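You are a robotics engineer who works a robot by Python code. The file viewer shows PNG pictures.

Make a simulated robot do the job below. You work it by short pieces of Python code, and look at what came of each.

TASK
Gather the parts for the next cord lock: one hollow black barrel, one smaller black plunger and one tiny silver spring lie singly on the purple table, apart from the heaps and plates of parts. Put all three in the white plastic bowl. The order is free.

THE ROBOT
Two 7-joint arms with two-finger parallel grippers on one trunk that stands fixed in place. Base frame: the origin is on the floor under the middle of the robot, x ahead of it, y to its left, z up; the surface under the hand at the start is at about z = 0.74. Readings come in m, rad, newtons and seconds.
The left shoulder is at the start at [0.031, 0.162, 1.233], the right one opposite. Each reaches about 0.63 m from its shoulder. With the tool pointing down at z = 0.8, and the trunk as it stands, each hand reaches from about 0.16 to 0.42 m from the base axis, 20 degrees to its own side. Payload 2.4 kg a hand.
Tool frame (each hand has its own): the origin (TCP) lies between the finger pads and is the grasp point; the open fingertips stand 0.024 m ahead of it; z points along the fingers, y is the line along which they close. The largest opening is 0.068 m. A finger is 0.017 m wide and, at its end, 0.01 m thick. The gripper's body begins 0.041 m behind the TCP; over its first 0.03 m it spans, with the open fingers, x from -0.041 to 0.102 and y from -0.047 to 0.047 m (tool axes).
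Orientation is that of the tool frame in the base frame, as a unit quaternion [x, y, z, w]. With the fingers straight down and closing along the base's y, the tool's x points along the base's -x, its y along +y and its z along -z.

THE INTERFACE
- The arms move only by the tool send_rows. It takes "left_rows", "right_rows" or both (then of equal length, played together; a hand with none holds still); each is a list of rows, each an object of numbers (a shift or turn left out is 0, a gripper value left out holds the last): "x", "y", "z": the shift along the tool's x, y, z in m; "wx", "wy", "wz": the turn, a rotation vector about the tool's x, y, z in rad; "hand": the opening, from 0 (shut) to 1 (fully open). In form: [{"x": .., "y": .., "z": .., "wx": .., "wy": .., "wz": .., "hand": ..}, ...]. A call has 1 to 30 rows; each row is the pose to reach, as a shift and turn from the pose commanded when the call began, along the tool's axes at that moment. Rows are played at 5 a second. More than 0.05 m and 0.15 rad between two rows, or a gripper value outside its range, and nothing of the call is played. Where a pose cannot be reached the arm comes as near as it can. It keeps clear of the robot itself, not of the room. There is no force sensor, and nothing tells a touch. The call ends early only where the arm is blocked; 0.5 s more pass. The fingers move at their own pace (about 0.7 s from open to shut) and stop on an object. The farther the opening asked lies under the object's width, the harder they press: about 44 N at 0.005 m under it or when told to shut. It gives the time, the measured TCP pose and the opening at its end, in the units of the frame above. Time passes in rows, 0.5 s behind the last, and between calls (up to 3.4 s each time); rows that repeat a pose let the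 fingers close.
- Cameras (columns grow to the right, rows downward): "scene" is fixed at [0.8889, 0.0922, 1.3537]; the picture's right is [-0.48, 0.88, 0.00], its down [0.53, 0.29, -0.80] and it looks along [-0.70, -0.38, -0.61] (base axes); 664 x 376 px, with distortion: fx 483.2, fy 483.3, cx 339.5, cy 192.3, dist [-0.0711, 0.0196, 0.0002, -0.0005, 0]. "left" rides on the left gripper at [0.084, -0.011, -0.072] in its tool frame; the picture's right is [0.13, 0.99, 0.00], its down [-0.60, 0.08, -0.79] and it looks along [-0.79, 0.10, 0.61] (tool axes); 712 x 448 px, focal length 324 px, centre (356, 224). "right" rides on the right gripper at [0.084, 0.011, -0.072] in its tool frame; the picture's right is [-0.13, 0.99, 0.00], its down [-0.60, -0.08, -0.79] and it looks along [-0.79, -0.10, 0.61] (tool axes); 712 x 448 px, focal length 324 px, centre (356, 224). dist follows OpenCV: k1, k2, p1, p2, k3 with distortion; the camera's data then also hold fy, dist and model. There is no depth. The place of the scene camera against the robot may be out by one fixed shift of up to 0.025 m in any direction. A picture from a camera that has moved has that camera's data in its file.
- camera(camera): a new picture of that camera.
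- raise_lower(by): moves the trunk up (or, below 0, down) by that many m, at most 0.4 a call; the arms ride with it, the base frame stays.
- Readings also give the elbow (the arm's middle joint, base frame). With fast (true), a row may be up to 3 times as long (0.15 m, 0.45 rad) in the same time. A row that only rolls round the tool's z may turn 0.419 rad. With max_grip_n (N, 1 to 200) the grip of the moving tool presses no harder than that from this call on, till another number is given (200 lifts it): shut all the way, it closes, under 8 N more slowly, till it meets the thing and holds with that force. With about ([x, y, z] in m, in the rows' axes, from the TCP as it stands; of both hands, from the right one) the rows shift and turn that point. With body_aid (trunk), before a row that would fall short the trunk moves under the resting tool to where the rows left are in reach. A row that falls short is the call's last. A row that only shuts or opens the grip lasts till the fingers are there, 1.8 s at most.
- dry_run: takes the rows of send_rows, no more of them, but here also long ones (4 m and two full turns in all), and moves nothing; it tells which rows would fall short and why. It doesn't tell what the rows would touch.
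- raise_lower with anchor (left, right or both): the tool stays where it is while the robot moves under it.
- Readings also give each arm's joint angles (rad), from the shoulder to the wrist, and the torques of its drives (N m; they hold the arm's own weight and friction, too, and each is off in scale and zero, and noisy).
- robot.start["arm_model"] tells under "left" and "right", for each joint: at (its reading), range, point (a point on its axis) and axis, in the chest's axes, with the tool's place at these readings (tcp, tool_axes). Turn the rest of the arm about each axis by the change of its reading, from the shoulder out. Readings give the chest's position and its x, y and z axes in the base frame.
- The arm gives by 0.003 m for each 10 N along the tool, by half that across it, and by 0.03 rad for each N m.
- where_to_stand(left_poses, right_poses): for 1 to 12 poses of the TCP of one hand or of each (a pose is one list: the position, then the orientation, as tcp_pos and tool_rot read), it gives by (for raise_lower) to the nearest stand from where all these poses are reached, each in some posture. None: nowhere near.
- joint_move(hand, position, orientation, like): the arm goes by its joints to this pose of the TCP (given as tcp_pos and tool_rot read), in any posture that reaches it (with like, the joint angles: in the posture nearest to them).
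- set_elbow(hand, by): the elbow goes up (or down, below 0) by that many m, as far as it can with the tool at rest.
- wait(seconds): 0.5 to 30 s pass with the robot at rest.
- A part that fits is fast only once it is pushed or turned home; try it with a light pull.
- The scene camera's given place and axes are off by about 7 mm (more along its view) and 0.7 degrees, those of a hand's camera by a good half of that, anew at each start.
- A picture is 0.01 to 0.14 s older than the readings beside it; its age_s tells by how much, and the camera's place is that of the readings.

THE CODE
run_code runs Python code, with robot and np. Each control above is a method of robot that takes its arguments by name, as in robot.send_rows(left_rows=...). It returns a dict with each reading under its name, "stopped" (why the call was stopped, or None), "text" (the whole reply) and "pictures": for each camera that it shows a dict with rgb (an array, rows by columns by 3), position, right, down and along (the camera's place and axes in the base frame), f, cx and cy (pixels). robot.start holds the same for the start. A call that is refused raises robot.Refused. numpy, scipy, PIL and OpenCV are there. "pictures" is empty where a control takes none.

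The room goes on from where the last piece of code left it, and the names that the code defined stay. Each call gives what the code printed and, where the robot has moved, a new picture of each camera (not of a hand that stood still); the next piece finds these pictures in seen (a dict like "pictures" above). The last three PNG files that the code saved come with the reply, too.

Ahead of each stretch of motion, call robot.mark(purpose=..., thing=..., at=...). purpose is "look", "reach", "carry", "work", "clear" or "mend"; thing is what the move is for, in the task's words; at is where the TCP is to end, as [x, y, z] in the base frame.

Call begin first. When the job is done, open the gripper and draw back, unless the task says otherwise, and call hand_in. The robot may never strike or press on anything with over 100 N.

Request:
begin()

```text
The code runs in /workdir/runs/start0.
t: 0.0
left_tcp_pos: [0.273, -0.0456, 1.1013]
left_tool_rot: [0.0, 1.0, 0.001, -0.001]
left_width: 0.068
left_joint angles: [1.346, 0.089, -1.155, 1.864, 1.401, -2.012, 1.679]
left_joint torques: [7.27, -0.45, 3.77, 0.49, 0.08, -0.03, 0.08]
left_elbow: [0.2673, 0.1588, 1.1787]
right_tcp_pos: [0.1848, -0.2692, 1.0128]
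right_tool_rot: [-0.001, 1.0, 0.0, -0.001]
right_width: 0.0679
right_joint angles: [-0.613, 1.133, 0.538, 2.524, 1.232, -1.754, 0.668]
right_joint torques: [1.87, 3.95, 2.23, 0.85, -0.02, -0.05, 0.01]
right_elbow: [-0.0091, -0.3841, 1.146]
trunk travel left (down, up): [-0.446, 0.403]
chest position: [0.0155, -0.003, 1.2324]
chest axes: [[0.9988, -0.0001, -0.0491], [0.0002, 1.0, 0.0021], [0.0491, -0.0021, 0.9988]]
at 0 s; pictures: scene, right, left
```

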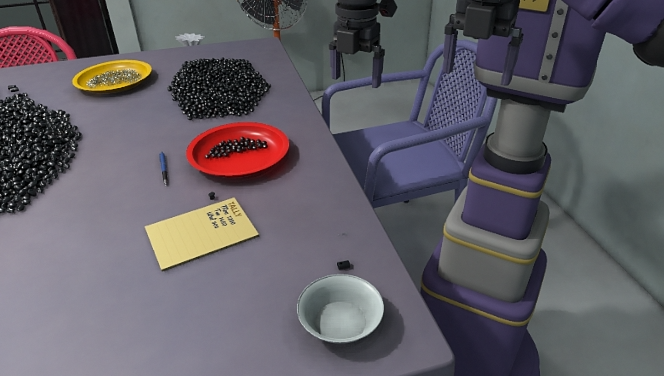

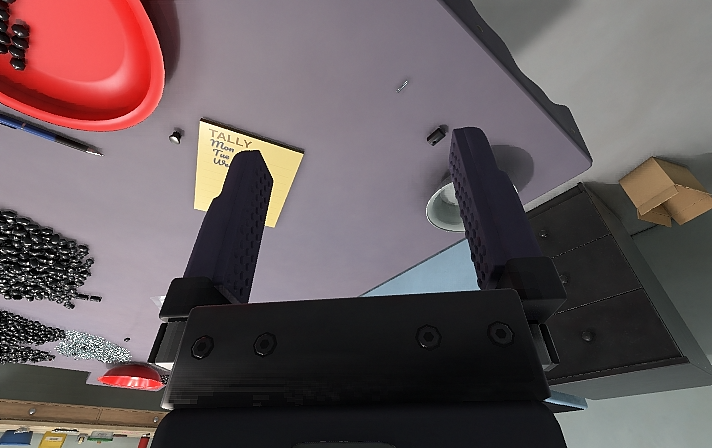

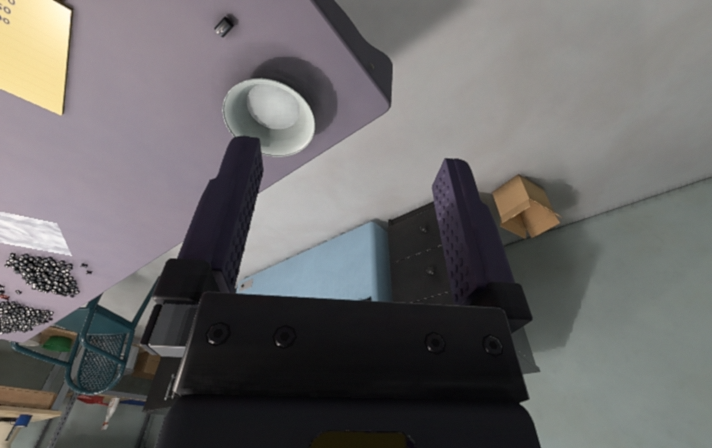

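```python
import numpy as np, cv2
from PIL import Image
S=robot.start
print(S.keys())
for k,p in S['pictures'].items():
    print(k,{a:(b if a!='rgb' else b.shape) for a,b in p.items()})
print(S['arm_model'])
def up(p,box,s,name):
    im=Image.fromarray(p['rgb']).crop(box); im=im.resize((im.width*s,im.height*s),Image.BICUBIC); im.save(name)
P=S['pictures']
up(P['scene'],(140,130,440,370),4,'a.png')
up(P['right'],(360,50,520,240),6,'b.png')
up(P['right'],(130,90,250,180),8,'c.png')
```

```text
dict_keys(['stopped', 'text', 't', 'left_tcp_pos', 'left_tool_rot', 'left_width', 'left_joint angles', 'left_joint torques', 'left_elbow', 'right_tcp_pos', 'right_tool_rot', 'right_width', 'right_joint angles', 'right_joint torques', 'right_elbow', 'trunk travel left (down, up)', 'chest position', 'chest axes', 'pictures', 'arm_model'])
scene {'position': array([0.8889, 0.0922, 1.3537]), 'right': array([-0.4771,  0.8789,  0.    ]), 'down': array([ 0.5331,  0.2894, -0.795 ]), 'along': array([-0.6987, -0.3793, -0.6066]), 'f': 483.2, 'cx': 339.5, 'cy': 192.3, 'fy': 483.3, 'dist': array([-0.0711,  0.0196,  0.0002, -0.0005,  0.    ]), 'model': 'radial', 'age_s': 0.051, 'rgb': (376, 664, 3)}
right {'position': array([ 0.1005, -0.2597,  1.0842]), 'right': array([ 1.259e-01,  9.921e-01, -7.000e-04]), 'down': array([ 0.6061, -0.0764,  0.7916]), 'along': array([ 0.7853, -0.1001, -0.611 ]), 'f': 323.5, 'cx': 356.0, 'cy': 224.0, 'age_s': 0.036, 'rgb': (448, 712, 3)}
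left {'position': array([ 0.1893, -0.0574,  1.1737]), 'right': array([-0.1289,  0.9916,  0.0023]), 'down': array([0.6067, 0.0771, 0.7912]), 'along': array([ 0.7844,  0.1034, -0.6115]), 'f': 323.5, 'cx': 356.0, 'cy': 224.0, 'age_s': 0.031, 'rgb': (448, 712, 3)}
{'left': {'at': [1.34478, 0.08971, -1.15523, 1.86349, 1.40202, -2.01324, 1.67831], 'range': [[-1.15192, 2.96706], [-0.40143, 2.56563], [-2.56563, 2.56563], [0.03491, 2.51327], [-2.86234, 2.86234], [-2.00713, 2.00713], [-3.00197, 3.00197]], 'point': [[0.016, 0.1037, 0.0], [0.016, 0.1648, -0.0002], [0.0857, 0.1712, -0.016], [0.2528, 0.1623, -0.0429], [0.27, 0.0942, -0.0156], [0.2523, -0.0405, 0.0482], [0.255, -0.0407, -0.0067]], 'axis': [[-0.0001, -1.0, 0.0021], [0.2208, 0.002, 0.9753], [-0.9714, -0.089, 0.2201], [-0.1668, -0.4039, -0.8995], [0.1185, 0.8974, -0.4249], [-0.993, 0.1071, -0.0506], [-0.0507, 0.0025, 0.9987]], 'slides': [False, False, False, False, False, False, False], 'tcp': [0.2607, -0.041, -0.1176], 'tool_axes': [[-0.9987, -0.0002, -0.0507], [-0.0001, 1.0, -0.0025], [0.0507, -0.0025, -0.9987]]}, 'right': {'at': [-0.61191, 1.13185, 0.53721, 2.52305, 1.23168, -1.75336, 0.66916], 'range': [[-1.15192, 2.96706], [-0.40143, 2.56563], [-2.56563, 2.56563], [0.03491, 2.51327], [-2.86234, 2.86234], [-2.00713, 2.00713], [-3.00197, 3.00197]], 'point': [[0.0159, -0.0985, 0.0004], [0.0159, -0.1597, 0.0005], [-0.0015, -0.2247, -0.0244], [-0.0168, -0.3821, -0.0853], [0.0539, -0.3572, -0.0775], [0.1681, -0.2654, -0.0448], [0.1709, -0.2656, -0.0997]], 'axis': [[-0.0001, -1.0, 0.0021], [-0.8204, 0.0013, 0.5718], [-0.2431, -0.9059, -0.3467], [0.0249, -0.3631, 0.9314], [0.7603, 0.6118, 0.2182], [0.6204, -0.7835, 0.0351], [0.0512, -0.0042, -0.9987]], 'slides': [False, False, False, False, False, False, False], 'tcp': [0.1766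, -0.2661, -0.2105], 'tool_axes': [[-0.9987, -0.0013, -0.0512], [-0.0011, 1.0, -0.0042], [0.0512, -0.0042, -0.9987]]}}
at 0 s; pictures: a.png, b.png, c.png
```

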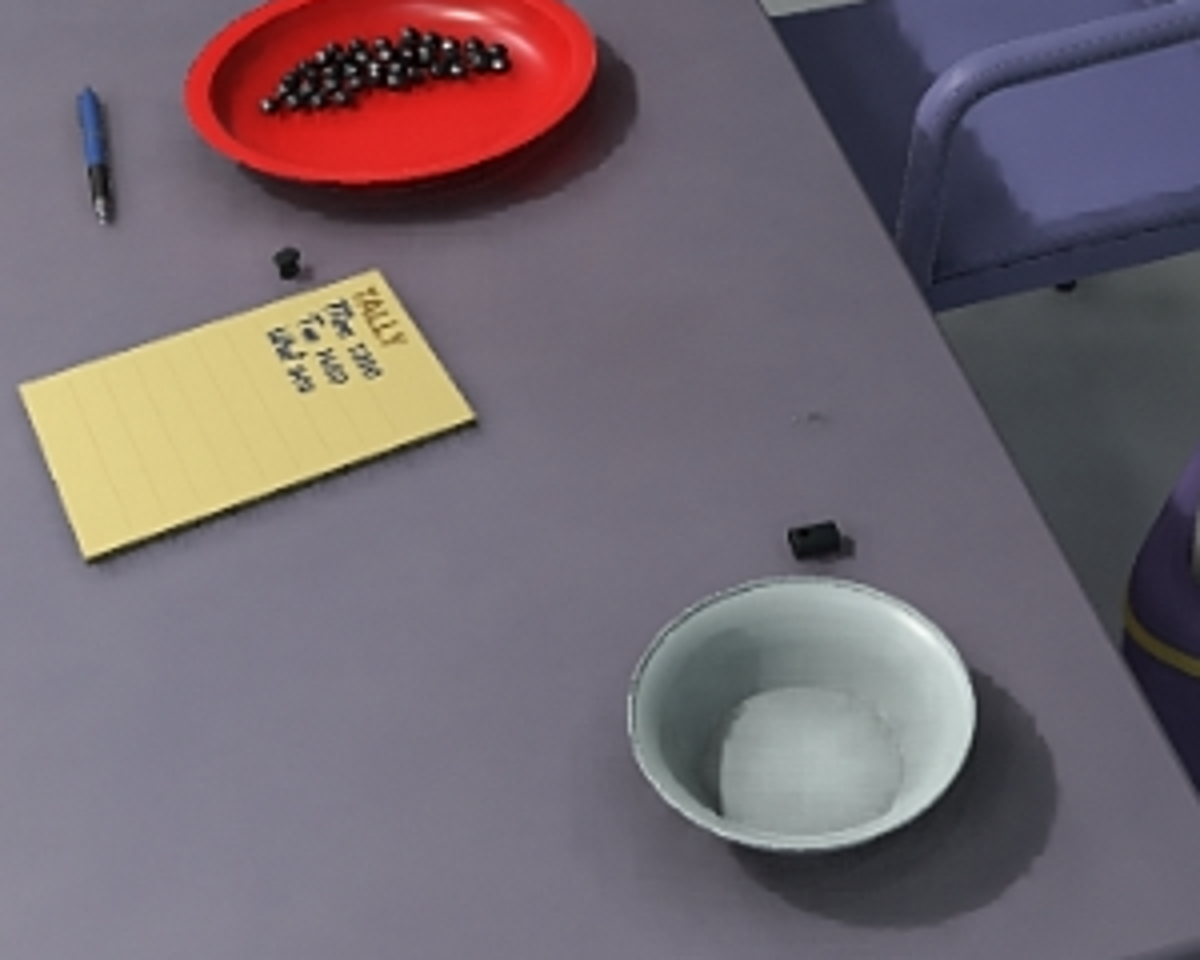

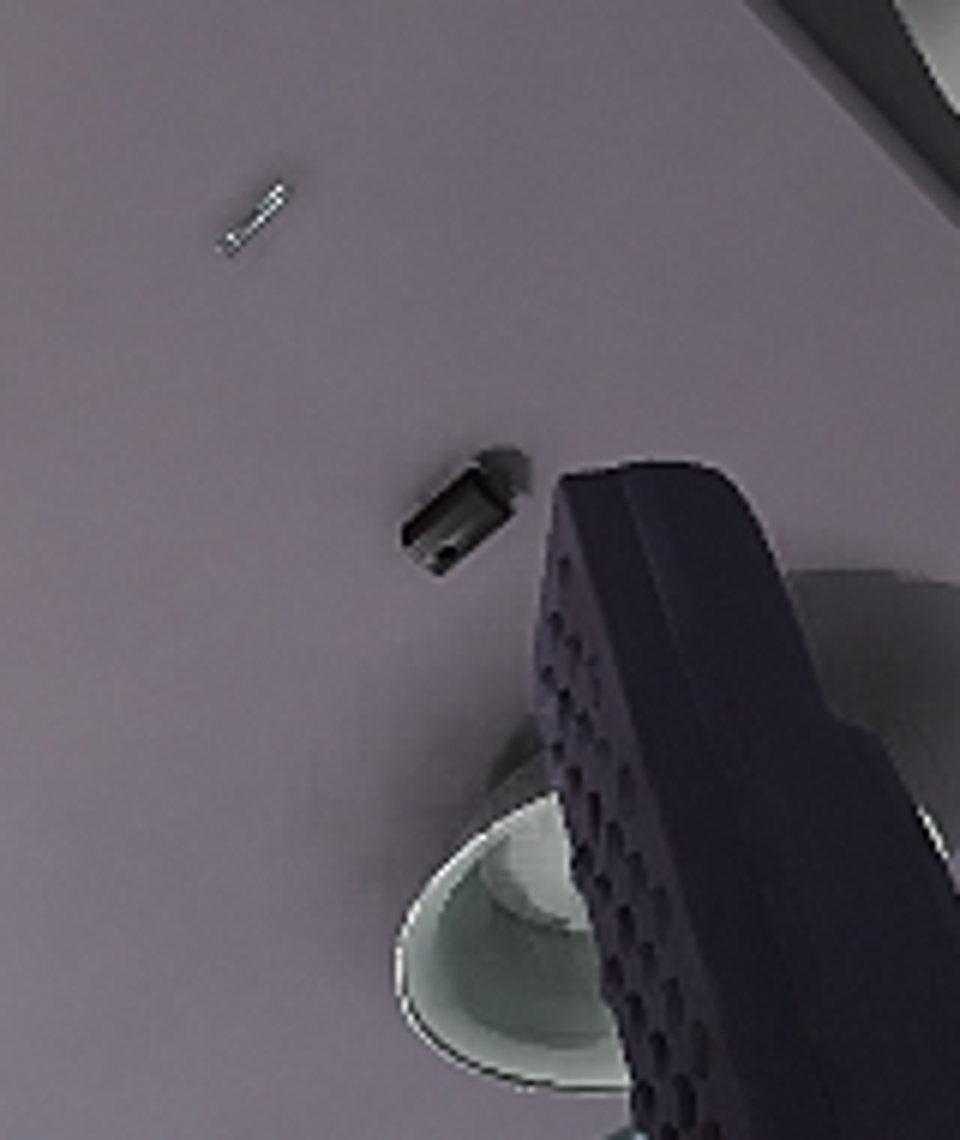

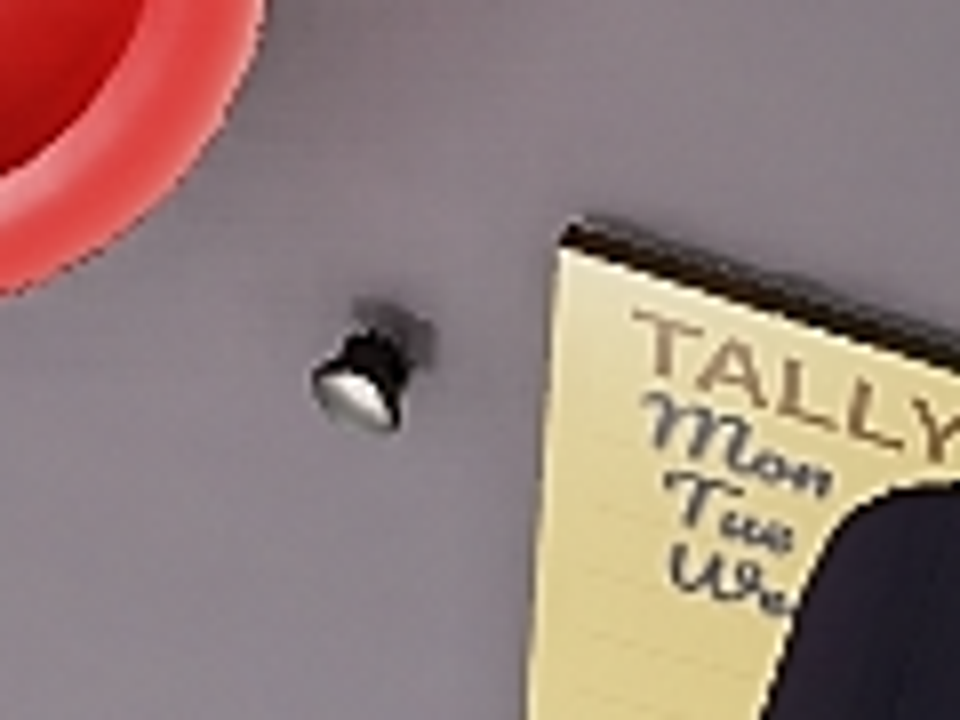

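```python
from scipy.spatial.transform import Rotation as R
def ray(p,u,v):
    if 'dist' in p:
        K=np.array([[p['f'],0,p['cx']],[0,p['fy'],p['cy']],[0,0,1]])
        x,y=cv2.undistortPoints(np.array([[[u,v]]],float),K,np.array(p['dist']))[0,0]
    else:
        x,y=(u-p['cx'])/p['f'],(v-p['cy'])/p['f']
    d=x*np.array(p['right'])+y*np.array(p['down'])+np.array(p['along'])
    return np.array(p['position']),d/np.linalg.norm(d)
def onz(p,u,v,z):
    o,d=ray(p,u,v); return o+d*(z-o[2])/d[2]
def tri(*obs):
    A=np.zeros((3,3));b=np.zeros(3);rs=[]
    for p,u,v in obs:
        o,d=ray(p,u,v);M=np.eye(3)-np.outer(d,d);A+=M;b+=M@o;rs.append((o,M))
    X=np.linalg.solve(A,b); return X,[round(np.linalg.norm(M@(X-o)),4) for o,M in rs]
def proj(p,X):
    d=np.array(X)-p['position'];x,y,z=d@p['right'],d@p['down'],d@p['along']
    x/=z;y/=z
    if 'dist' in p:
        r2=x*x+y*y;k=1+p['dist'][0]*r2+p['dist'][1]*r2*r2;x*=k;y*=k
    return np.array([p['cx']+p['f']*x,p['cy']+p['f']*y])
np.set_printoptions(precision=4,suppress=True)
sc,rr,ll=P['scene'],P['right'],P['left']
print('barrel',tri((sc,343.5,264.8),(rr,436,136.5),(ll,224,26)),tri((rr,436,136.5),(ll,224,26)))
print('spring',tri((sc,341.7,234),(rr,402,86.5)))
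print('plunger',tri((sc,211.7,195.7),(rr,175,137)))
print('pad corners',tri((sc,234,197.5),(rr,200,120.5)),tri((sc,259,235),(rr,304,152),(ll,71,8)),tri((rr,304,152),(ll,71,8)),tri((sc,162,269.5),(rr,275,227),(ll,63,114)),tri((rr,275,227),(ll,63,114)))
for z in (0.74,0.745):
  print(z,onz(rr,436,136.5,z),onz(ll,224,26,z),onz(sc,343.5,264.8,z),onz(rr,402,86.5,z),onz(rr,175,137,z))
print('bowl',tri((sc,340.7,308),(ll,269,117)))
up(ll,(190,0,410,180),5,'a.png')
up(sc,(0,20,340,230),3,'b.png')
```

```text
barrel (array([ 0.3684, -0.1892,  0.7461]), [np.float64(0.0062), np.float64(0.0025), np.float64(0.0043)]) (array([ 0.3696, -0.1923,  0.7459]), [np.float64(0.0015), np.float64(0.0015)])
spring (array([ 0.2961, -0.2294,  0.7415]), [np.float64(0.004), np.float64(0.004)])
plunger (array([ 0.3249, -0.5162,  0.7473]), [np.float64(0.0025), np.float64(0.0025)])
pad corners (array([ 0.3066, -0.4731,  0.7463]), [np.float64(0.0028), np.float64(0.0028)]) (array([ 0.373 , -0.3631,  0.7442]), [np.float64(0.0039), np.float64(0.0014), np.float64(0.0029)]) (array([ 0.3736, -0.3652,  0.7446]), [np.float64(0.0011), np.float64(0.0011)]) (array([ 0.5273, -0.4558,  0.7444]), [np.float64(0.0013), np.float64(0.0006), np.float64(0.0008)]) (array([ 0.5262, -0.4554,  0.7458]), [np.float64(0.0001), np.float64(0.0001)])
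0.74 [ 0.3726 -0.1905  0.74  ] [ 0.3735 -0.1952  0.74  ] [ 0.3627 -0.1855  0.74  ] [ 0.2987 -0.233   0.74  ] [ 0.3312 -0.525   0.74  ]
0.745 [ 0.3687 -0.1915  0.745 ] [ 0.3713 -0.1936  0.745 ] [ 0.3669 -0.1832  0.745 ] [ 0.2958 -0.2334  0.745 ] [ 0.3278 -0.5211  0.745 ]
bowl (array([ 0.4716, -0.1382,  0.7722]), [np.float64(0.0059), np.float64(0.0059)])
at 0 s; pictures: a.png, b.png
```

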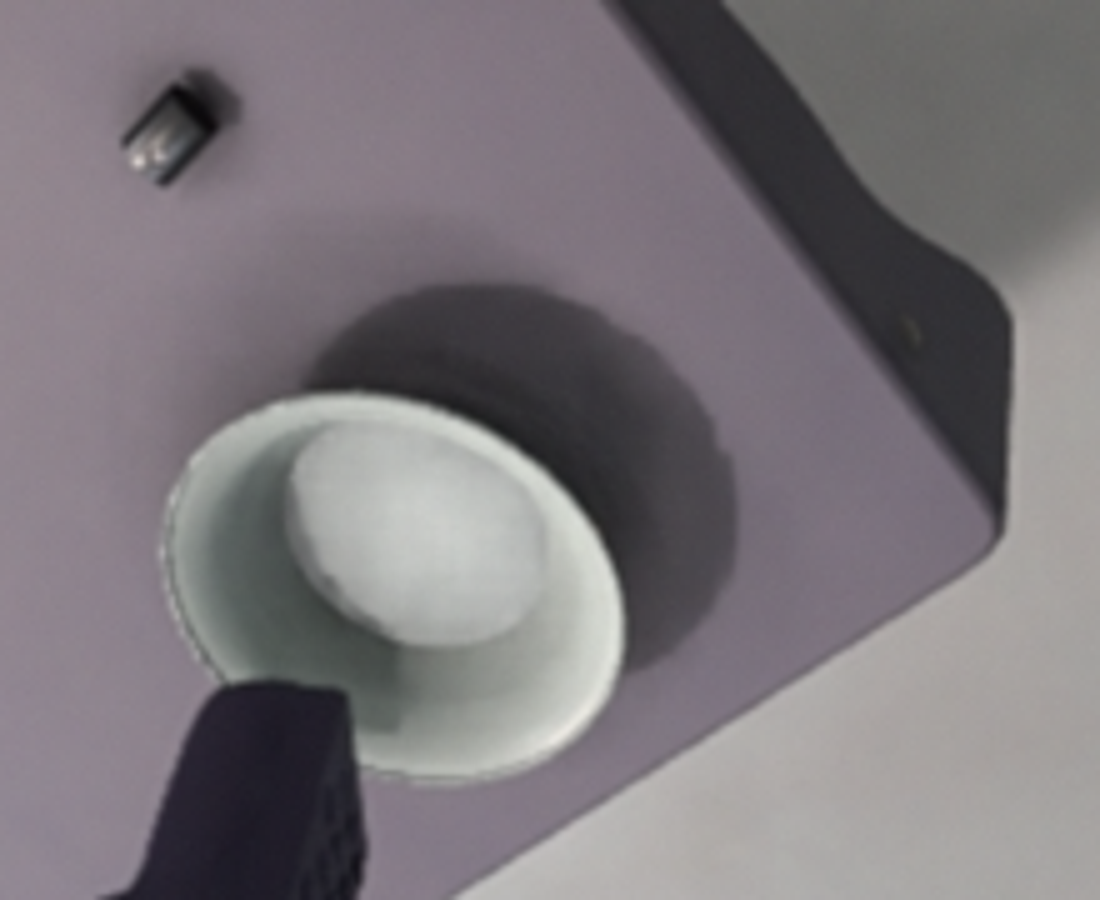

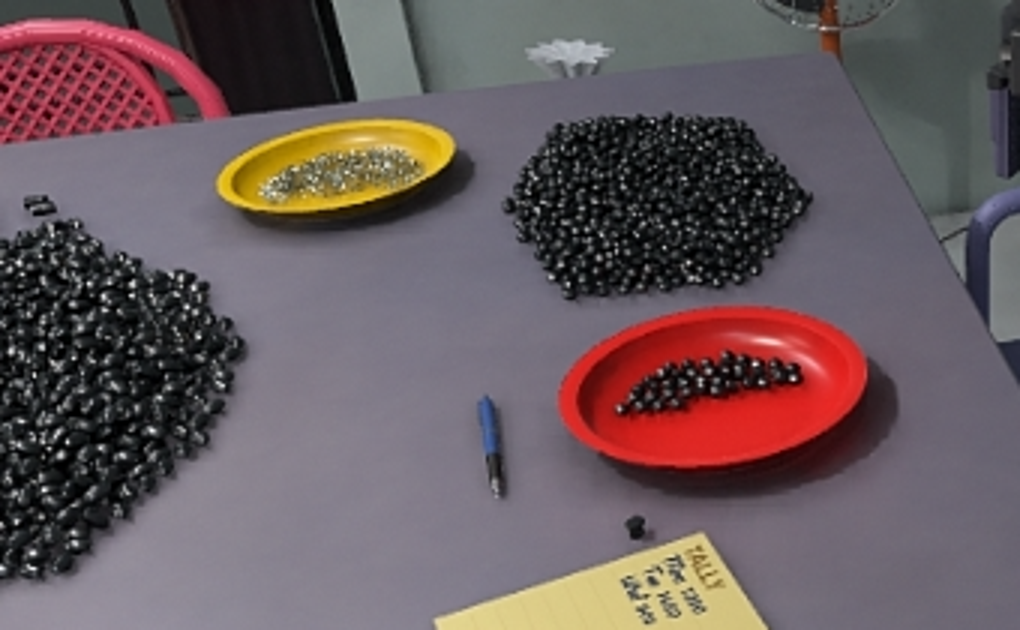

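```python
from scipy.optimize import least_squares
# rim points
rim_s=[(140+x/4,130+y/4) for x,y in [(628,712),(800,576),(976,712),(805,851),(680,610),(925,612),(680,812),(925,812)]]
rim_l=[(190+x/5,y/5) for x,y in [(161,550),(350,391),(626,630),(440,786),(220,425),(520,455),(570,745),(200,655)]]
for z in (0.77,0.78,0.79,0.80):
    out=[]
    for p,pts in ((sc,rim_s),(ll,rim_l)):
        Q=np.array([onz(p,u,v,z)[:2] for u,v in pts])
        r=least_squares(lambda c:np.linalg.norm(Q-c[:2],axis=1)-c[2],[*Q.mean(0),0.05]);out.append(r.x)
    print(z,out)
print('bottom',onz(ll,190+418/5,535/5,0.743),onz(sc,140+812/4,130+765/4,0.743))
def ax(p,a,b,z):
    A=onz(p,*a,z);B=onz(p,*b,z);d=B-A;print(A,B,(A+B)/2,np.linalg.norm(d),np.degrees(np.arctan2(d[1],d[0])))
f=lambda x,y:(360+x/6-.5,50+y/6-.5)
ax(rr,f(285,187),f(222,250),0.742)
ax(rr,f(470,467),f(402,535),0.746)
ax(rr,f(515,513),f(440,577),0.746)
f=lambda x,y:(190+x/5-.5,y/5-.5)
ax(ll,f(178,85),f(122,145),0.746)
ax(ll,f(218,128),f(165,187),0.746)
f=lambda x,y:(130+x/8-.5,90+y/8-.5)
ax(rr,f(380,340),f(352,402),0.746)
ax(rr,f(312,375),f(400,428),0.746)
print('pad',[onz(rr,*q,0.746) for q in [(200,120.5),(304,152),(275,227),(194,207)]])
print('plate',[onz(rr,*q,0.765) for q in [(164,80),(158,105),(140,122),(110,131),(160,50)]])
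def Q(yaw):  # tool down, yaw about base z
    return (R.from_euler('z',yaw,degrees=True)*R.from_quat([0,1,0,0])).as_quat()
```

```text
0.77 [array([ 0.4668, -0.1352,  0.0668]), array([ 0.4834, -0.1442,  0.0653])]
0.78 [array([ 0.4741, -0.1313,  0.0657]), array([ 0.4761, -0.1421,  0.0637])]
0.79 [array([ 0.4813, -0.1274,  0.0645]), array([ 0.4688, -0.1399,  0.0621])]
0.8 [array([ 0.4885, -0.1235,  0.0634]), array([ 0.4616, -0.1378,  0.0604])]
bottom [ 0.4759 -0.1423  0.743 ] [ 0.4723 -0.1278  0.743 ]
[ 0.2914 -0.2276  0.742 ] [ 0.3024 -0.2394  0.742 ] [ 0.2969 -0.2335  0.742 ] 0.016089727312655767 -47.152161284805956
[ 0.3542 -0.1904  0.746 ] [ 0.3698 -0.2035  0.746 ] [ 0.362 -0.197  0.746] 0.020312259248751182 -40.13795830307587
[ 0.367  -0.1802  0.746 ] [ 0.3821 -0.1948  0.746 ] [ 0.3746 -0.1875  0.746 ] 0.020978981458394497 -44.18603955865513
[ 0.3602 -0.19    0.746 ] [ 0.3753 -0.2059  0.746 ] [ 0.3677 -0.198   0.746 ] 0.021969929392949197 -46.364155750316215
[ 0.3685 -0.1822  0.746 ] [ 0.3838 -0.1975  0.746 ] [ 0.3762 -0.1898  0.746 ] 0.021619585543614733 -44.75118597210568
[ 0.3203 -0.5136  0.746 ] [ 0.3309 -0.5247  0.746 ] [ 0.3256 -0.5191  0.746 ] 0.015316556933712326 -46.43943219984534
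[ 0.3252 -0.528   0.746 ] [ 0.3367 -0.5199  0.746 ] [ 0.3309 -0.5239  0.746 ] 0.014037609833482987 35.15326146405545
pad [array([ 0.3082, -0.4766,  0.746 ]), array([ 0.3713, -0.3639,  0.746 ]), array([ 0.5261, -0.4554,  0.746 ]), array([ 0.4585, -0.5671,  0.746 ])]
plate [array([ 0.2466, -0.4768,  0.765 ]), array([ 0.2723, -0.5001,  0.765 ]), array([ 0.2898, -0.5337,  0.765 ]), array([ 0.2968, -0.5768,  0.765 ]), array([ 0.2185, -0.463 ,  0.765 ])]
at 0 s; pictures: none, as the robot has not moved
```

```python
print('plunger head',tri((sc,211.6,193.6),(rr,174,139.8)),'foot',tri((sc,212,198.5),(rr,177,132.5)))
def pose(p,yaw): return [*map(float,p),*map(float,Q(yaw))]
ps=[pose((0.369,-0.193,0.765),-45),pose((0.297,-0.233,0.764),-47),pose((0.326,-0.52,0.765),-45),pose((0.475,-0.14,0.785),-35),pose((0.475,-0.14,0.86),-35),pose((0.297,-0.233,0.86),-47),pose((0.326,-0.52,0.86),-45)]
print(robot.where_to_stand(right_poses=ps)['text'])
for p in ps: print(robot.where_to_stand(right_poses=[p])['text'])
```

```text
plunger head (array([ 0.3248, -0.5154,  0.7531]), [np.float64(0.0025), np.float64(0.0025)]) foot (array([ 0.3246, -0.5169,  0.739 ]), [np.float64(0.0019), np.float64(0.0019)])
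by: None
by: -0.2
by: -0.1
by: -0.3
by: -0.4
by: -0.3
by: 0.0
by: None
at 0 s; pictures: scene
```

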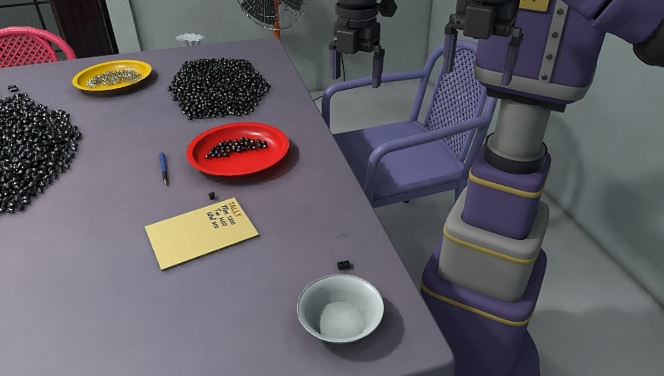

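```python
AM=S['arm_model']
def fk(side,q,full=False):
    m=AM[side];Rm=np.eye(3);t=np.zeros(3);pts=[]
    for i in range(7):
        a=np.array(m['axis'][i]);a/=np.linalg.norm(a);p=np.array(m['point'][i])
        pts.append(Rm@p+t)
        Ri=R.from_rotvec(a*(q[i]-m['at'][i])).as_matrix()
        t=Rm@(p-Ri@p)+t;Rm=Rm@Ri
    return (Rm@np.array(m['tcp'])+t,Rm@np.array(m['tool_axes']).T)+((pts,) if full else ())
CA=np.array(S['chest axes']).T;CP=np.array(S['chest position'])
def Rt(yaw,tilt=0):  # tool down; fingers lean outward (away from camera side) by tilt
    return R.from_euler('z',yaw,degrees=True)*R.from_euler('y',-tilt,degrees=True)*R.from_quat([0,1,0,0])
def ik(p,rot,by,q0=None,side='right'):
    m=AM[side];lo,hi=np.array(m['range']).T
    pc=CA.T@(np.array(p)-CP-[0,0,by]);Rc=CA.T@rot.as_matrix()
    q0=np.clip(m['at'] if q0 is None else q0,lo+.03,hi-.03)
    def res(q):
        a,b=fk(side,q);return np.r_[a-pc,0.2*R.from_matrix(Rc.T@b).as_rotvec(),1e-4*(q-q0)]
    r=least_squares(res,q0,bounds=(lo+.02,hi-.02));return np.linalg.norm(r.fun[:6]),r.x
print(Rt(0,15).apply([0,0,1]))
for by in (-0.15,-0.2,-0.25):
  print('by',by)
  for n,p,yaw,ts in [('barrel',(0.369,-0.193,0.765),-45,[0]),('spring',(0.297,-0.233,0.764),-47,[0]),('plunger',(0.326,-0.52,0.765),-50,[0,5,10,15,20]),('plunger hi',(0.32,-0.51,0.82),-50,[0,5,10,15,20]),('bowl',(0.47,-0.14,0.777),-10,[0,5,10,15,20]),('bowl hi',(0.46,-0.145,0.83),-10,[0,5,10,15,20]),('bowl45',(0.47,-0.14,0.777),-35,[0,5,10,15,20])]:
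    print(' ',n,[(t,round(float(ik(p,Rt(yaw,t),by)[0]),4)) for t in ts], ik(p,Rt(yaw,ts[-1]),by)[1])
print('table edge',[onz(sc,*q,0.74) for q in [(278,40),(330,132),(375,210),(452,358)]])
```

```text
[ 0.2588  0.     -0.9659]
by -0.15
  barrel [(0, 0.0)] [ 0.5122  0.3635 -0.3056  1.5108  0.4744 -1.8572  1.059 ]
  spring [(0, 0.0)] [ 0.1908  0.5659 -0.1723  1.8803  0.612  -1.8788  1.1416]
  plunger [(0, 0.019), (5, 0.0084), (10, 0.0), (15, 0.0), (20, 0.0)] [ 0.414   0.9022  0.0203  0.9007  0.6854 -1.1787  0.3802]
  plunger hi [(0, 0.0), (5, 0.0), (10, 0.0), (15, 0.0), (20, 0.0)] [ 0.2698  1.0342  0.0825  1.2058  0.7884 -1.3609  0.5277]
  bowl [(0, 0.104), (5, 0.0), (10, 0.0), (15, 0.0), (20, 0.0)] [ 0.746   0.185  -0.4642  1.176   0.2623 -1.4526  0.5167]
  bowl hi [(0, 0.0688), (5, 0.0623), (10, 0.0565), (15, 0.0517), (20, 0.0479)] [-1.1319  2.5456  0.6574  1.6896  1.4196 -0.6372  1.3297]
  bowl45 [(0, 0.0), (5, 0.0), (10, 0.0), (15, 0.0), (20, 0.0)] [ 0.799   0.1024 -0.4705  1.0644  0.1051 -1.5212  0.9522]
by -0.2
  barrel [(0, 0.0)] [ 0.6131  0.463  -0.3799  1.6316  0.644  -1.9871  1.1878]
  spring [(0, 0.0)] [ 0.2959  0.6987 -0.2205  2.0001  0.8097 -1.9871  1.2972]
  plunger [(0, 0.0085), (5, 0.0), (10, 0.0), (15, 0.0), (20, 0.0)] [ 0.3727  1.0028  0.0493  1.0843  0.7509 -1.3354  0.4521]
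  plunger hi [(0, 0.0), (5, 0.0), (10, 0.0), (15, 0.0), (20, 0.0)] [ 0.2966  1.1354  0.0963  1.2944  0.866  -1.4848  0.5636]
  bowl [(0, 0.0783), (5, 0.0718), (10, 0.0661), (15, 0.0612), (20, 0.0574)] [-1.1319  2.5456  0.6586  1.6769  1.4274 -0.6189  1.3159]
  bowl hi [(0, 0.0496), (5, 0.0422), (10, 0.0355), (15, 0.0296), (20, 0.0245)] [-1.1319  2.5456  0.8148  1.6277  1.5208 -0.8288  1.2131]
  bowl45 [(0, 0.0783), (5, 0.0), (10, 0.0), (15, 0.0), (20, 0.0)] [ 0.8566  0.1377 -0.4799  1.2111  0.1586 -1.7039  0.9543]
by -0.25
  barrel [(0, 0.0)] [ 0.8255  0.6501 -0.6059  1.7031  0.9696 -1.9871  1.4022]
  spring [(0, 0.0)] [ 0.4933  0.8987 -0.3646  2.074   1.096  -1.9871  1.4956]
  plunger [(0, 0.0022), (5, 0.0), (10, 0.0), (15, 0.0), (20, 0.0)] [ 0.4025  1.0937  0.0601  1.1862  0.8111 -1.4719  0.4876]
  plunger hi [(0, 0.0), (5, 0.0), (10, 0.0), (15, 0.0), (20, 0.0)] [ 0.4108  1.2087  0.0781  1.3271  0.9104 -1.6163  0.5639]
  bowl [(0, 0.059), (5, 0.0517), (10, 0.045), (15, 0.0391), (20, 0.034)] [-1.1319  2.5456  0.8096  1.6164  1.5243 -0.8004  1.2025]
  bowl hi [(0, 0.0376), (5, 0.0296), (10, 0.0221), (15, 0.0152), (20, 0.0091)] [-1.1319  2.5456  0.9934  1.5538  1.584  -1.0437  1.116 ]
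  bowl45 [(0, 0.059), (5, 0.0552), (10, 0.0523), (15, 0.0503), (20, 0.0492)] [-1.1319  2.5456  0.8454  1.6387  1.4806 -0.935   1.6536]
table edge [array([-0.5099, -0.9201,  0.74  ]), array([-0.0256, -0.4313,  0.74  ]), array([ 0.1994, -0.2013,  0.74  ]), array([0.4534, 0.0423, 0.74  ])]
at 0 s; pictures: none, as the robot has not moved
```

```python
seed=np.array([0.5122,0.3635,-0.3056,1.5108,0.4744,-1.8572,1.059])
for by in (-0.15,-0.17):
  print('by',by)
  for n,p,yaw,ts in [('barrel hi',(0.369,-0.193,0.83),-45,[0]),('spring hi',(0.297,-0.233,0.82),-47,[0]),('plunger',(0.326,-0.52,0.766),-55,[8,10,12]),('plunger hi',(0.32,-0.51,0.82),-55,[8,10,12]),('bowl',(0.47,-0.14,0.777),-35,[0,5,10]),('bowl hi',(0.46,-0.145,0.83),-35,[0,5,10]),('bowl45',(0.475,-0.14,0.777),-45,[0,5,10])]:
    print(' ',n,[(t,round(float(ik(p,Rt(yaw,t),by,seed)[0]),4)) for t in ts], ik(p,Rt(yaw,ts[-1]),by,seed)[1])
from scipy.spatial.transform import Slerp
from scipy.interpolate import CubicSpline, PchipInterpolator
cmd={}  # commanded pose of the right hand
def make_rows(way,p0=None,r0=None,h0=None,step=0.03,rstep=0.11,nmin=2):
    """way: list of (pos,rot,hand); smooth path with eased ends"""
    p0=cmd['p'] if p0 is None else p0; r0=cmd['r'] if r0 is None else r0; h0=cmd['h'] if h0 is None else h0
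    ps=np.array([p0]+[w[0] for w in way],float);rs=[r0]+[w[1] for w in way];hs=[h0]+[w[2] for w in way]
    seg=[max(np.linalg.norm(ps[i+1]-ps[i])/step,(rs[i].inv()*rs[i+1]).magnitude()/rstep,0.8) for i in range(len(way))]
    s=np.r_[0,np.cumsum(seg)]
    fp=PchipInterpolator(s,ps);fr=PchipInterpolator(s,np.array([(r0.inv()*r).as_rotvec() for r in rs]));fh=PchipInterpolator(s,hs)
    n=max(nmin,int(np.ceil(s[-1]*1.15)))
    while True:
        u=np.arange(1,n+1)/n; u=0.55*u+0.45*(3*u**2-2*u**3); ss=u*s[-1]
        pp=np.vstack([p0,fp(ss)]);rv=np.vstack([np.zeros(3),fr(ss)]);rr_=R.from_rotvec(rv)
        if np.linalg.norm(np.diff(pp,axis=0),axis=1).max()<0.047 and (rr_[:-1].inv()*rr_[1:]).magnitude().max()<0.14: break
        n+=1
    rows=[]
    for i in range(1,n+1):
        d=r0.inv().apply(pp[i]-p0)
        rows.append(dict(x=float(d[0]),y=float(d[1]),z=float(d[2]),wx=float(rv[i,0]),wy=float(rv[i,1]),wz=float(rv[i,2]),hand=float(np.clip(fh(ss[i-1]),0,1))))
    return rows
log=[]
def go(way,dry=False,extra=None,kw={},**k):
    rows=make_rows(way,**k)
    if extra: rows+= [dict(rows[-1],hand=h) for h in extra]
    if dry:
        print(len(rows),robot.dry_run(right_rows=rows)['text']);return
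    r=robot.send_rows(right_rows=rows,**kw)
    cmd.update(p=np.array(way[-1][0],float),r=way[-1][1],h=rows[-1]['hand'])
    log.append(r)
    print('rows',len(rows),'stopped',r['stopped'],'tcp',r['right_tcp_pos'],'err',np.array(r['right_tcp_pos'])-cmd['p'],'roterr',(R.from_quat(r['right_tool_rot'])*cmd['r'].inv()).as_rotvec(),'w',r['right_width'])
    print('q',r['right_joint angles'],'tau',r['right_joint torques'],'chest',r['chest position'])
    return r
```

```text
by -0.15
  barrel hi [(0, 0.0)] [ 0.6733  0.5321 -0.458   1.658   0.7569 -1.9871  1.2669]
  spring hi [(0, 0.0)] [ 0.3162  0.7272 -0.2391  2.0114  0.8477 -1.9871  1.3265]
  plunger [(8, 0.002), (10, 0.0), (12, 0.0)] [ 0.6915  0.8728 -0.0732  0.5911  0.6549 -1.254   0.3122]
  plunger hi [(8, 0.0), (10, 0.0), (12, 0.0)] [ 0.5032  0.9519  0.0787  1.0003  0.6844 -1.5206  0.4517]
  bowl [(0, 0.0), (5, 0.0), (10, 0.0)] [ 0.9274  0.1096 -0.4977  0.8578  0.3085 -1.5367  0.9001]
  bowl hi [(0, 0.0), (5, 0.0), (10, 0.0)] [ 0.9216  0.1786 -0.4782  1.1372  0.3506 -1.781   0.9336]
  bowl45 [(0, 0.0019), (5, 0.0), (10, 0.0)] [ 0.9827  0.0671 -0.4828  0.7322  0.2704 -1.5089  1.0508]
by -0.17
  barrel hi [(0, 0.0)] [ 0.7584  0.6054 -0.5464  1.6866  0.8847 -1.9871  1.3509]
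  spring hi [(0, 0.0)] [ 0.3903  0.8126 -0.2972  2.0444  0.966  -1.9871  1.4121]
  plunger [(8, 0.0), (10, 0.0), (12, 0.0)] [ 0.6436  0.9057 -0.037   0.7203  0.6635 -1.3456  0.3543]
  plunger hi [(8, 0.0), (10, 0.0), (12, 0.0)] [ 0.5175  0.974   0.0958  1.0471  0.6875 -1.5872  0.4601]
  bowl [(0, 0.0), (5, 0.0), (10, 0.0)] [ 0.9375  0.126  -0.4931  0.9369  0.32   -1.618   0.9092]
  bowl hi [(0, 0.0), (5, 0.0), (10, 0.0)] [ 0.9526  0.1841 -0.4722  1.1738  0.3643 -1.8446  0.9382]
  bowl45 [(0, 0.0), (5, 0.0), (10, 0.0)] [ 0.9854  0.0856 -0.4773  0.826   0.2787 -1.5977  1.0586]
at 0 s; pictures: none, as the robot has not moved
```

```python
robot.mark(purpose="reach",thing="hollow black barrel",at=[0.369,-0.193,0.766])
r=robot.raise_lower(by=-0.16)
print(r['text'])
```

```text
t: 2.5
left_tcp_pos: [0.2728, -0.0449, 0.9429]
left_tool_rot: [0.0, 1.0, 0.001, -0.001]
left_width: 0.068
left_joint angles: [1.422, 0.084, -1.171, 1.943, 1.436, -2.012, 1.772]
left_joint torques: [6.64, -0.09, 3.46, 0.19, -0.05, 0.06, 0.08]
left_elbow: [0.2842, 0.1572, 1.0169]
right_tcp_pos: [0.1862, -0.2706, 0.8411]
right_tool_rot: [-0.001, 0.999, -0.001, -0.034]
right_width: 0.0679
right_joint angles: [-0.517, 1.038, 0.497, 2.522, 1.192, -1.847, 0.621]
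right_joint torques: [1.93, 4.21, 2.12, 0.91, 0.1, -0.03, -0.02]
right_elbow: [0.0039, -0.375, 0.9681]
trunk travel left (down, up): [-0.286, 0.563]
chest position: [0.0333, -0.0017, 1.0747]
chest axes: [[0.9921, 0.0002, -0.1252], [0.0, 1.0, 0.002], [0.1252, -0.0019, 0.9921]]
at 3 s; pictures: scene, right, left
```

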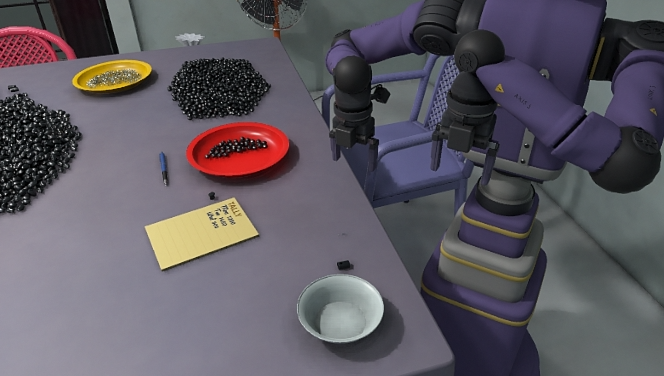

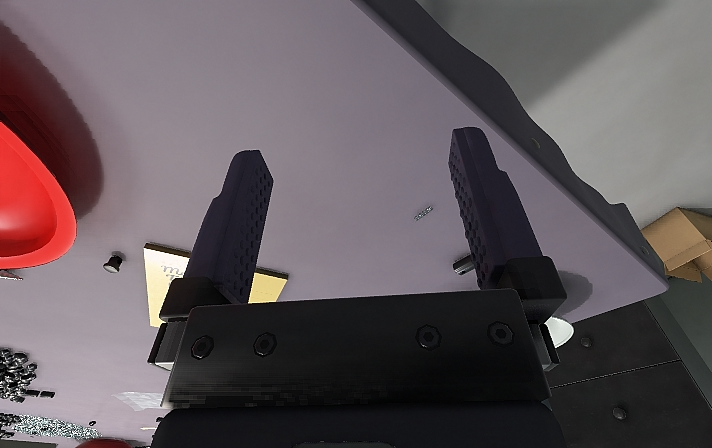

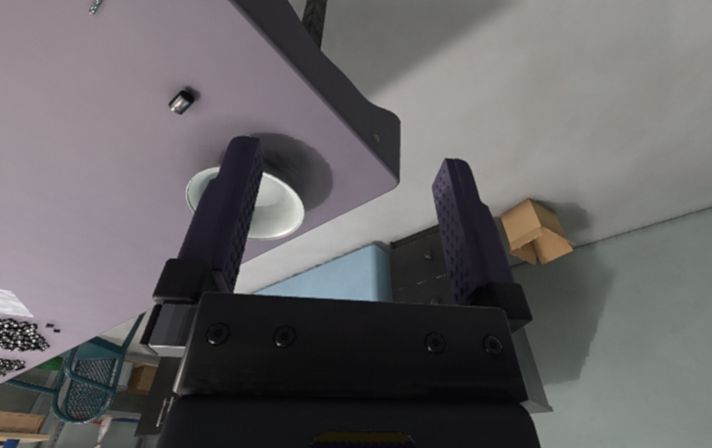

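```python
r1=r; rr1,ll1,sc1=seen['right'],seen['left'],seen['scene']
CA=np.array(r['chest axes']).T;CP=np.array(r['chest position'])
up(rr1,(400,190,490,290),10,'a.png')
up(rr1,(90,235,170,295),12,'b.png')
up(ll1,(70,0,220,130),7,'c.png')
print(rr1['position'],ll1['position'])
```

```text
[ 0.1064 -0.2614  0.9176] [ 0.1887 -0.0569  1.0156]
at 3 s; pictures: a.png, b.png, c.png
```

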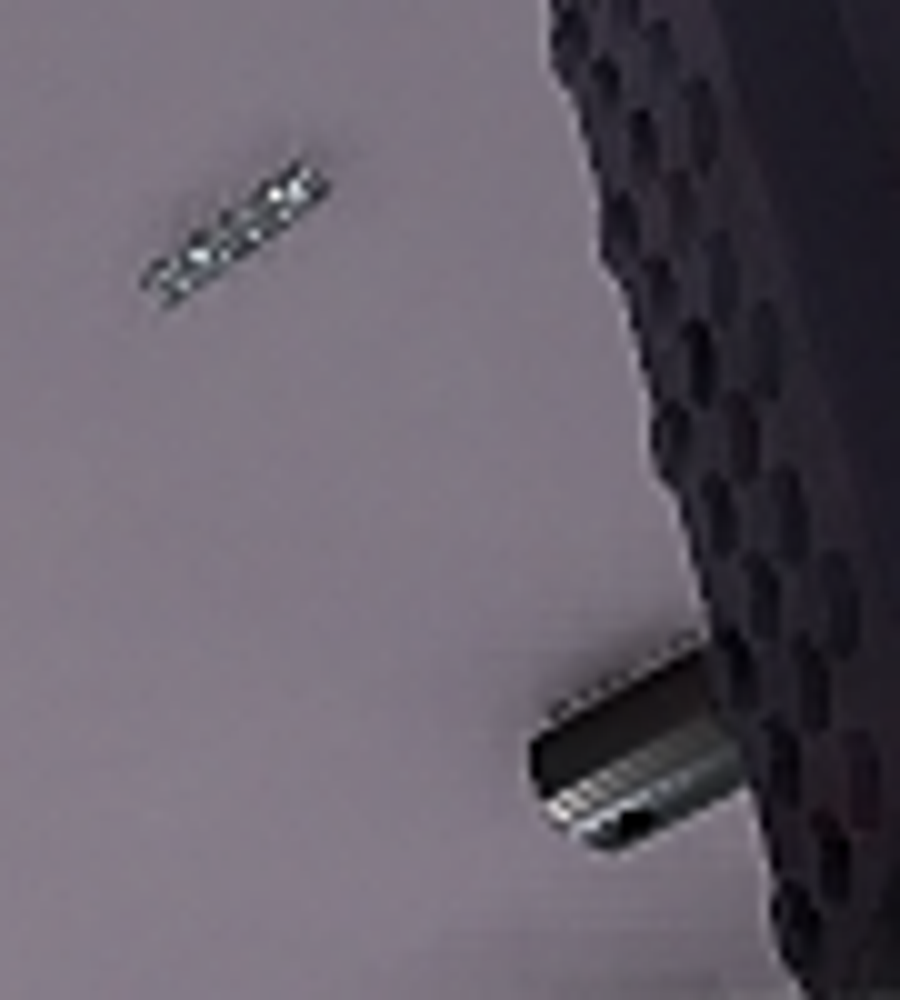

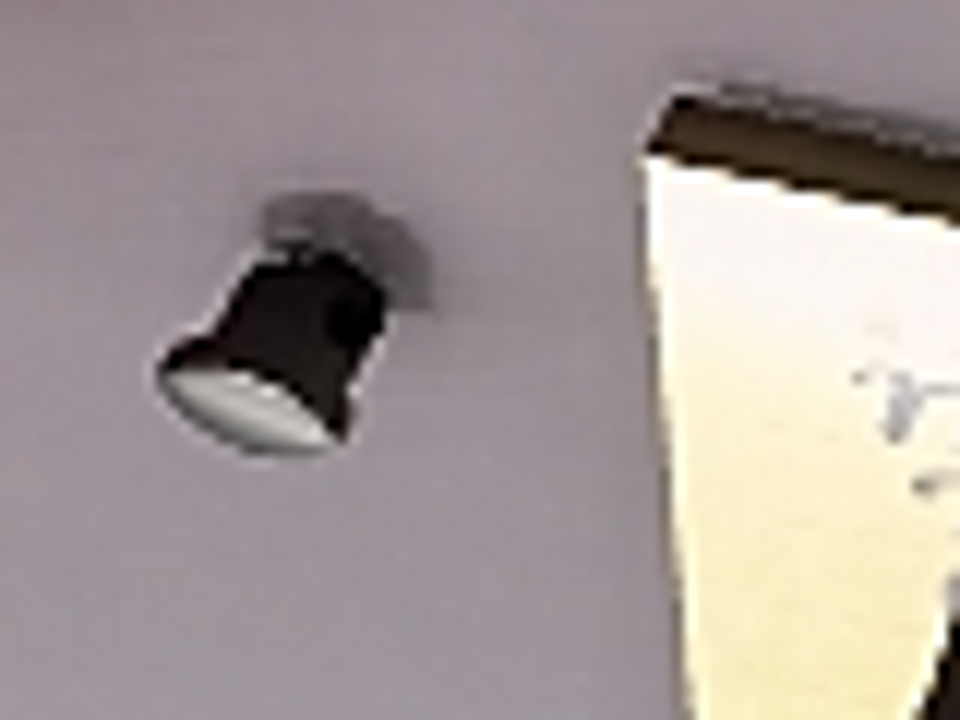

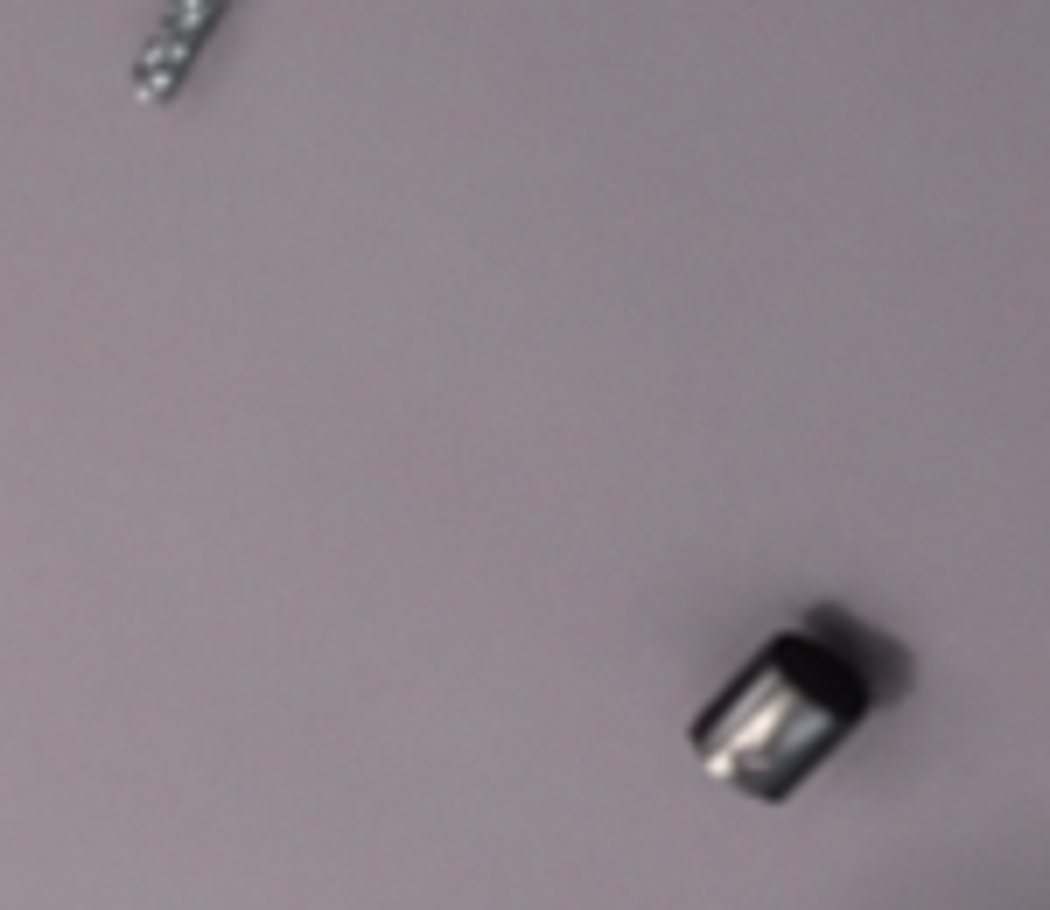

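```python
def px(box,s,x,y): return (box[0]+x/s-.5,box[1]+y/s-.5)
print('spring',tri((rr,*px((360,50),6,253,218)),(rr1,*px((400,190),10,236,236))))
print('spring end',tri((rr,*px((360,50),6,222,250)),(rr1,*px((400,190),10,152,295)),(ll1,*px((70,0),7,150,92))))
print('plunger head',tri((rr,*px((130,90),8,356,402)),(rr1,*px((90,235),12,252,410))))
print('pad corner',tri((rr,*px((130,90),8,560,245)),(rr1,*px((90,235),12,645,155))))
print('barrel',tri((rr,*px((360,50),6,457,521)),(ll,*px((190,0),5,170,135)),(ll1,*px((70,0),7,780,717))))
ax(rr1,px((400,190),10,320,175),px((400,190),10,152,295),0.742)
cmd.update(p=np.array(r1['right_tcp_pos']),r=R.from_quat(r1['right_tool_rot']),h=1.0)
W1=[((0.369,-0.193,0.802),Rt(-45),0.5)]
go(W1,dry=True)
```

```text
spring (array([ 0.296 , -0.2338,  0.7432]), [np.float64(0.0002), np.float64(0.0002)])
spring end (array([ 0.3066, -0.2399,  0.7396]), [np.float64(0.0026), np.float64(0.0003), np.float64(0.0028)])
plunger head (array([ 0.3253, -0.5175,  0.7544]), [np.float64(0.0), np.float64(0.0)])
pad corner (array([ 0.3066, -0.4758,  0.7477]), [np.float64(0.0), np.float64(0.0)])
barrel (array([ 0.371 , -0.1926,  0.7463]), [np.float64(0.0029), np.float64(0.0012), np.float64(0.0024)])
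[ 0.2912 -0.2276  0.742 ] [ 0.3036 -0.2404  0.742 ] [ 0.2974 -0.234   0.742 ] 0.017779153615896954 -45.84314810046685
9 every row is in reach
at 3 s; pictures: scene
```

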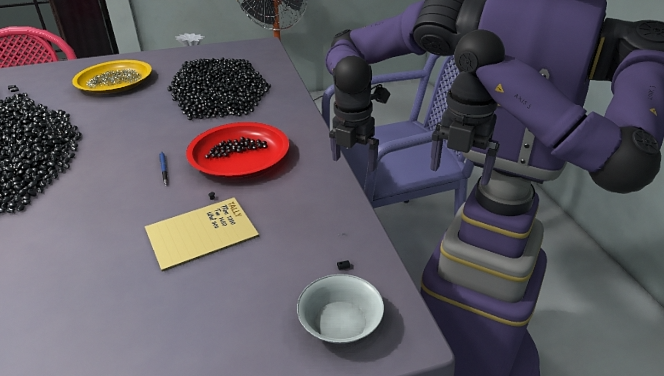

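```python
r2=go(W1)
```

```text
rows 9 stopped None tcp [0.3694, -0.1934, 0.8026] err [ 0.0004 -0.0004  0.0006] roterr [ 0.0071  0.0014 -0.0031] w 0.0338
q [0.756, 0.721, -0.67, 1.775, 0.948, -1.82, 1.443] tau [6.45, 2.57, 2.73, 1.77, 0.02, -0.07, -0.01] chest [0.0364, -0.0018, 1.0727]
at 5 s; pictures: scene, right
```

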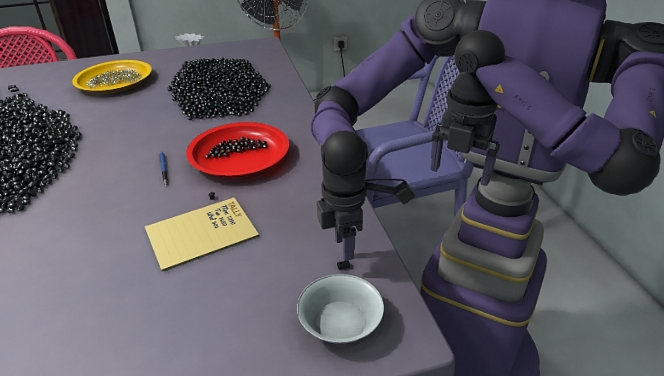

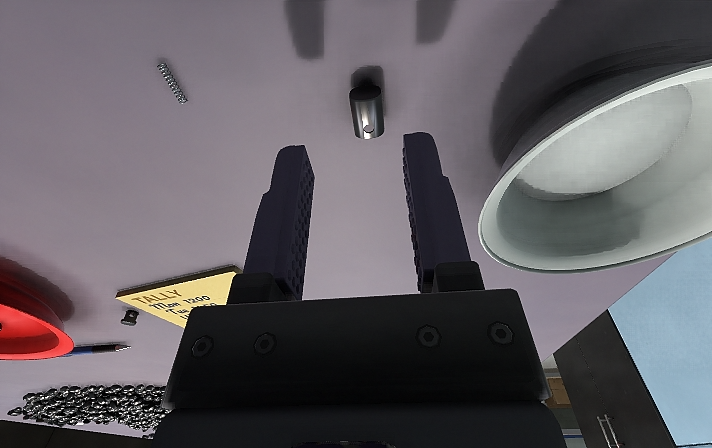

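```python
rr2=seen['right']
up(rr2,(260,50,460,210),6,'a.png')
up(rr2,(140,50,210,115),12,'b.png')
up(rr2,(100,280,180,340),12,'c.png')
def toolpose(r): return np.array(r['right_tcp_pos']),R.from_quat(r['right_tool_rot'])
p,ro=toolpose(r2)
for y in(-0.017,0.017):
  for x in (0.0085,-0.0085):
    print(x,y,proj(rr2,p+ro.apply([x,y,0.024])))
p,ro=toolpose(S)
for y in(-0.034,0.034):
  for x in (0.0085,-0.0085):
    print(x,y,proj(rr,p+ro.apply([x,y,0.024])))
```

```text
0.0085 -0.017 [308.2343 150.0079]
-0.0085 -0.017 [318.3525 182.3377]
0.0085 0.017 [400.5818 140.4737]
-0.0085 0.017 [401.442 174.661]
0.0085 -0.034 [267.1378 154.5587]
-0.0085 -0.034 [281.0902 185.9281]
0.0085 0.034 [451.1022 135.5814]
-0.0085 0.034 [446.6867 170.6091]
at 5 s; pictures: a.png, b.png, c.png
```

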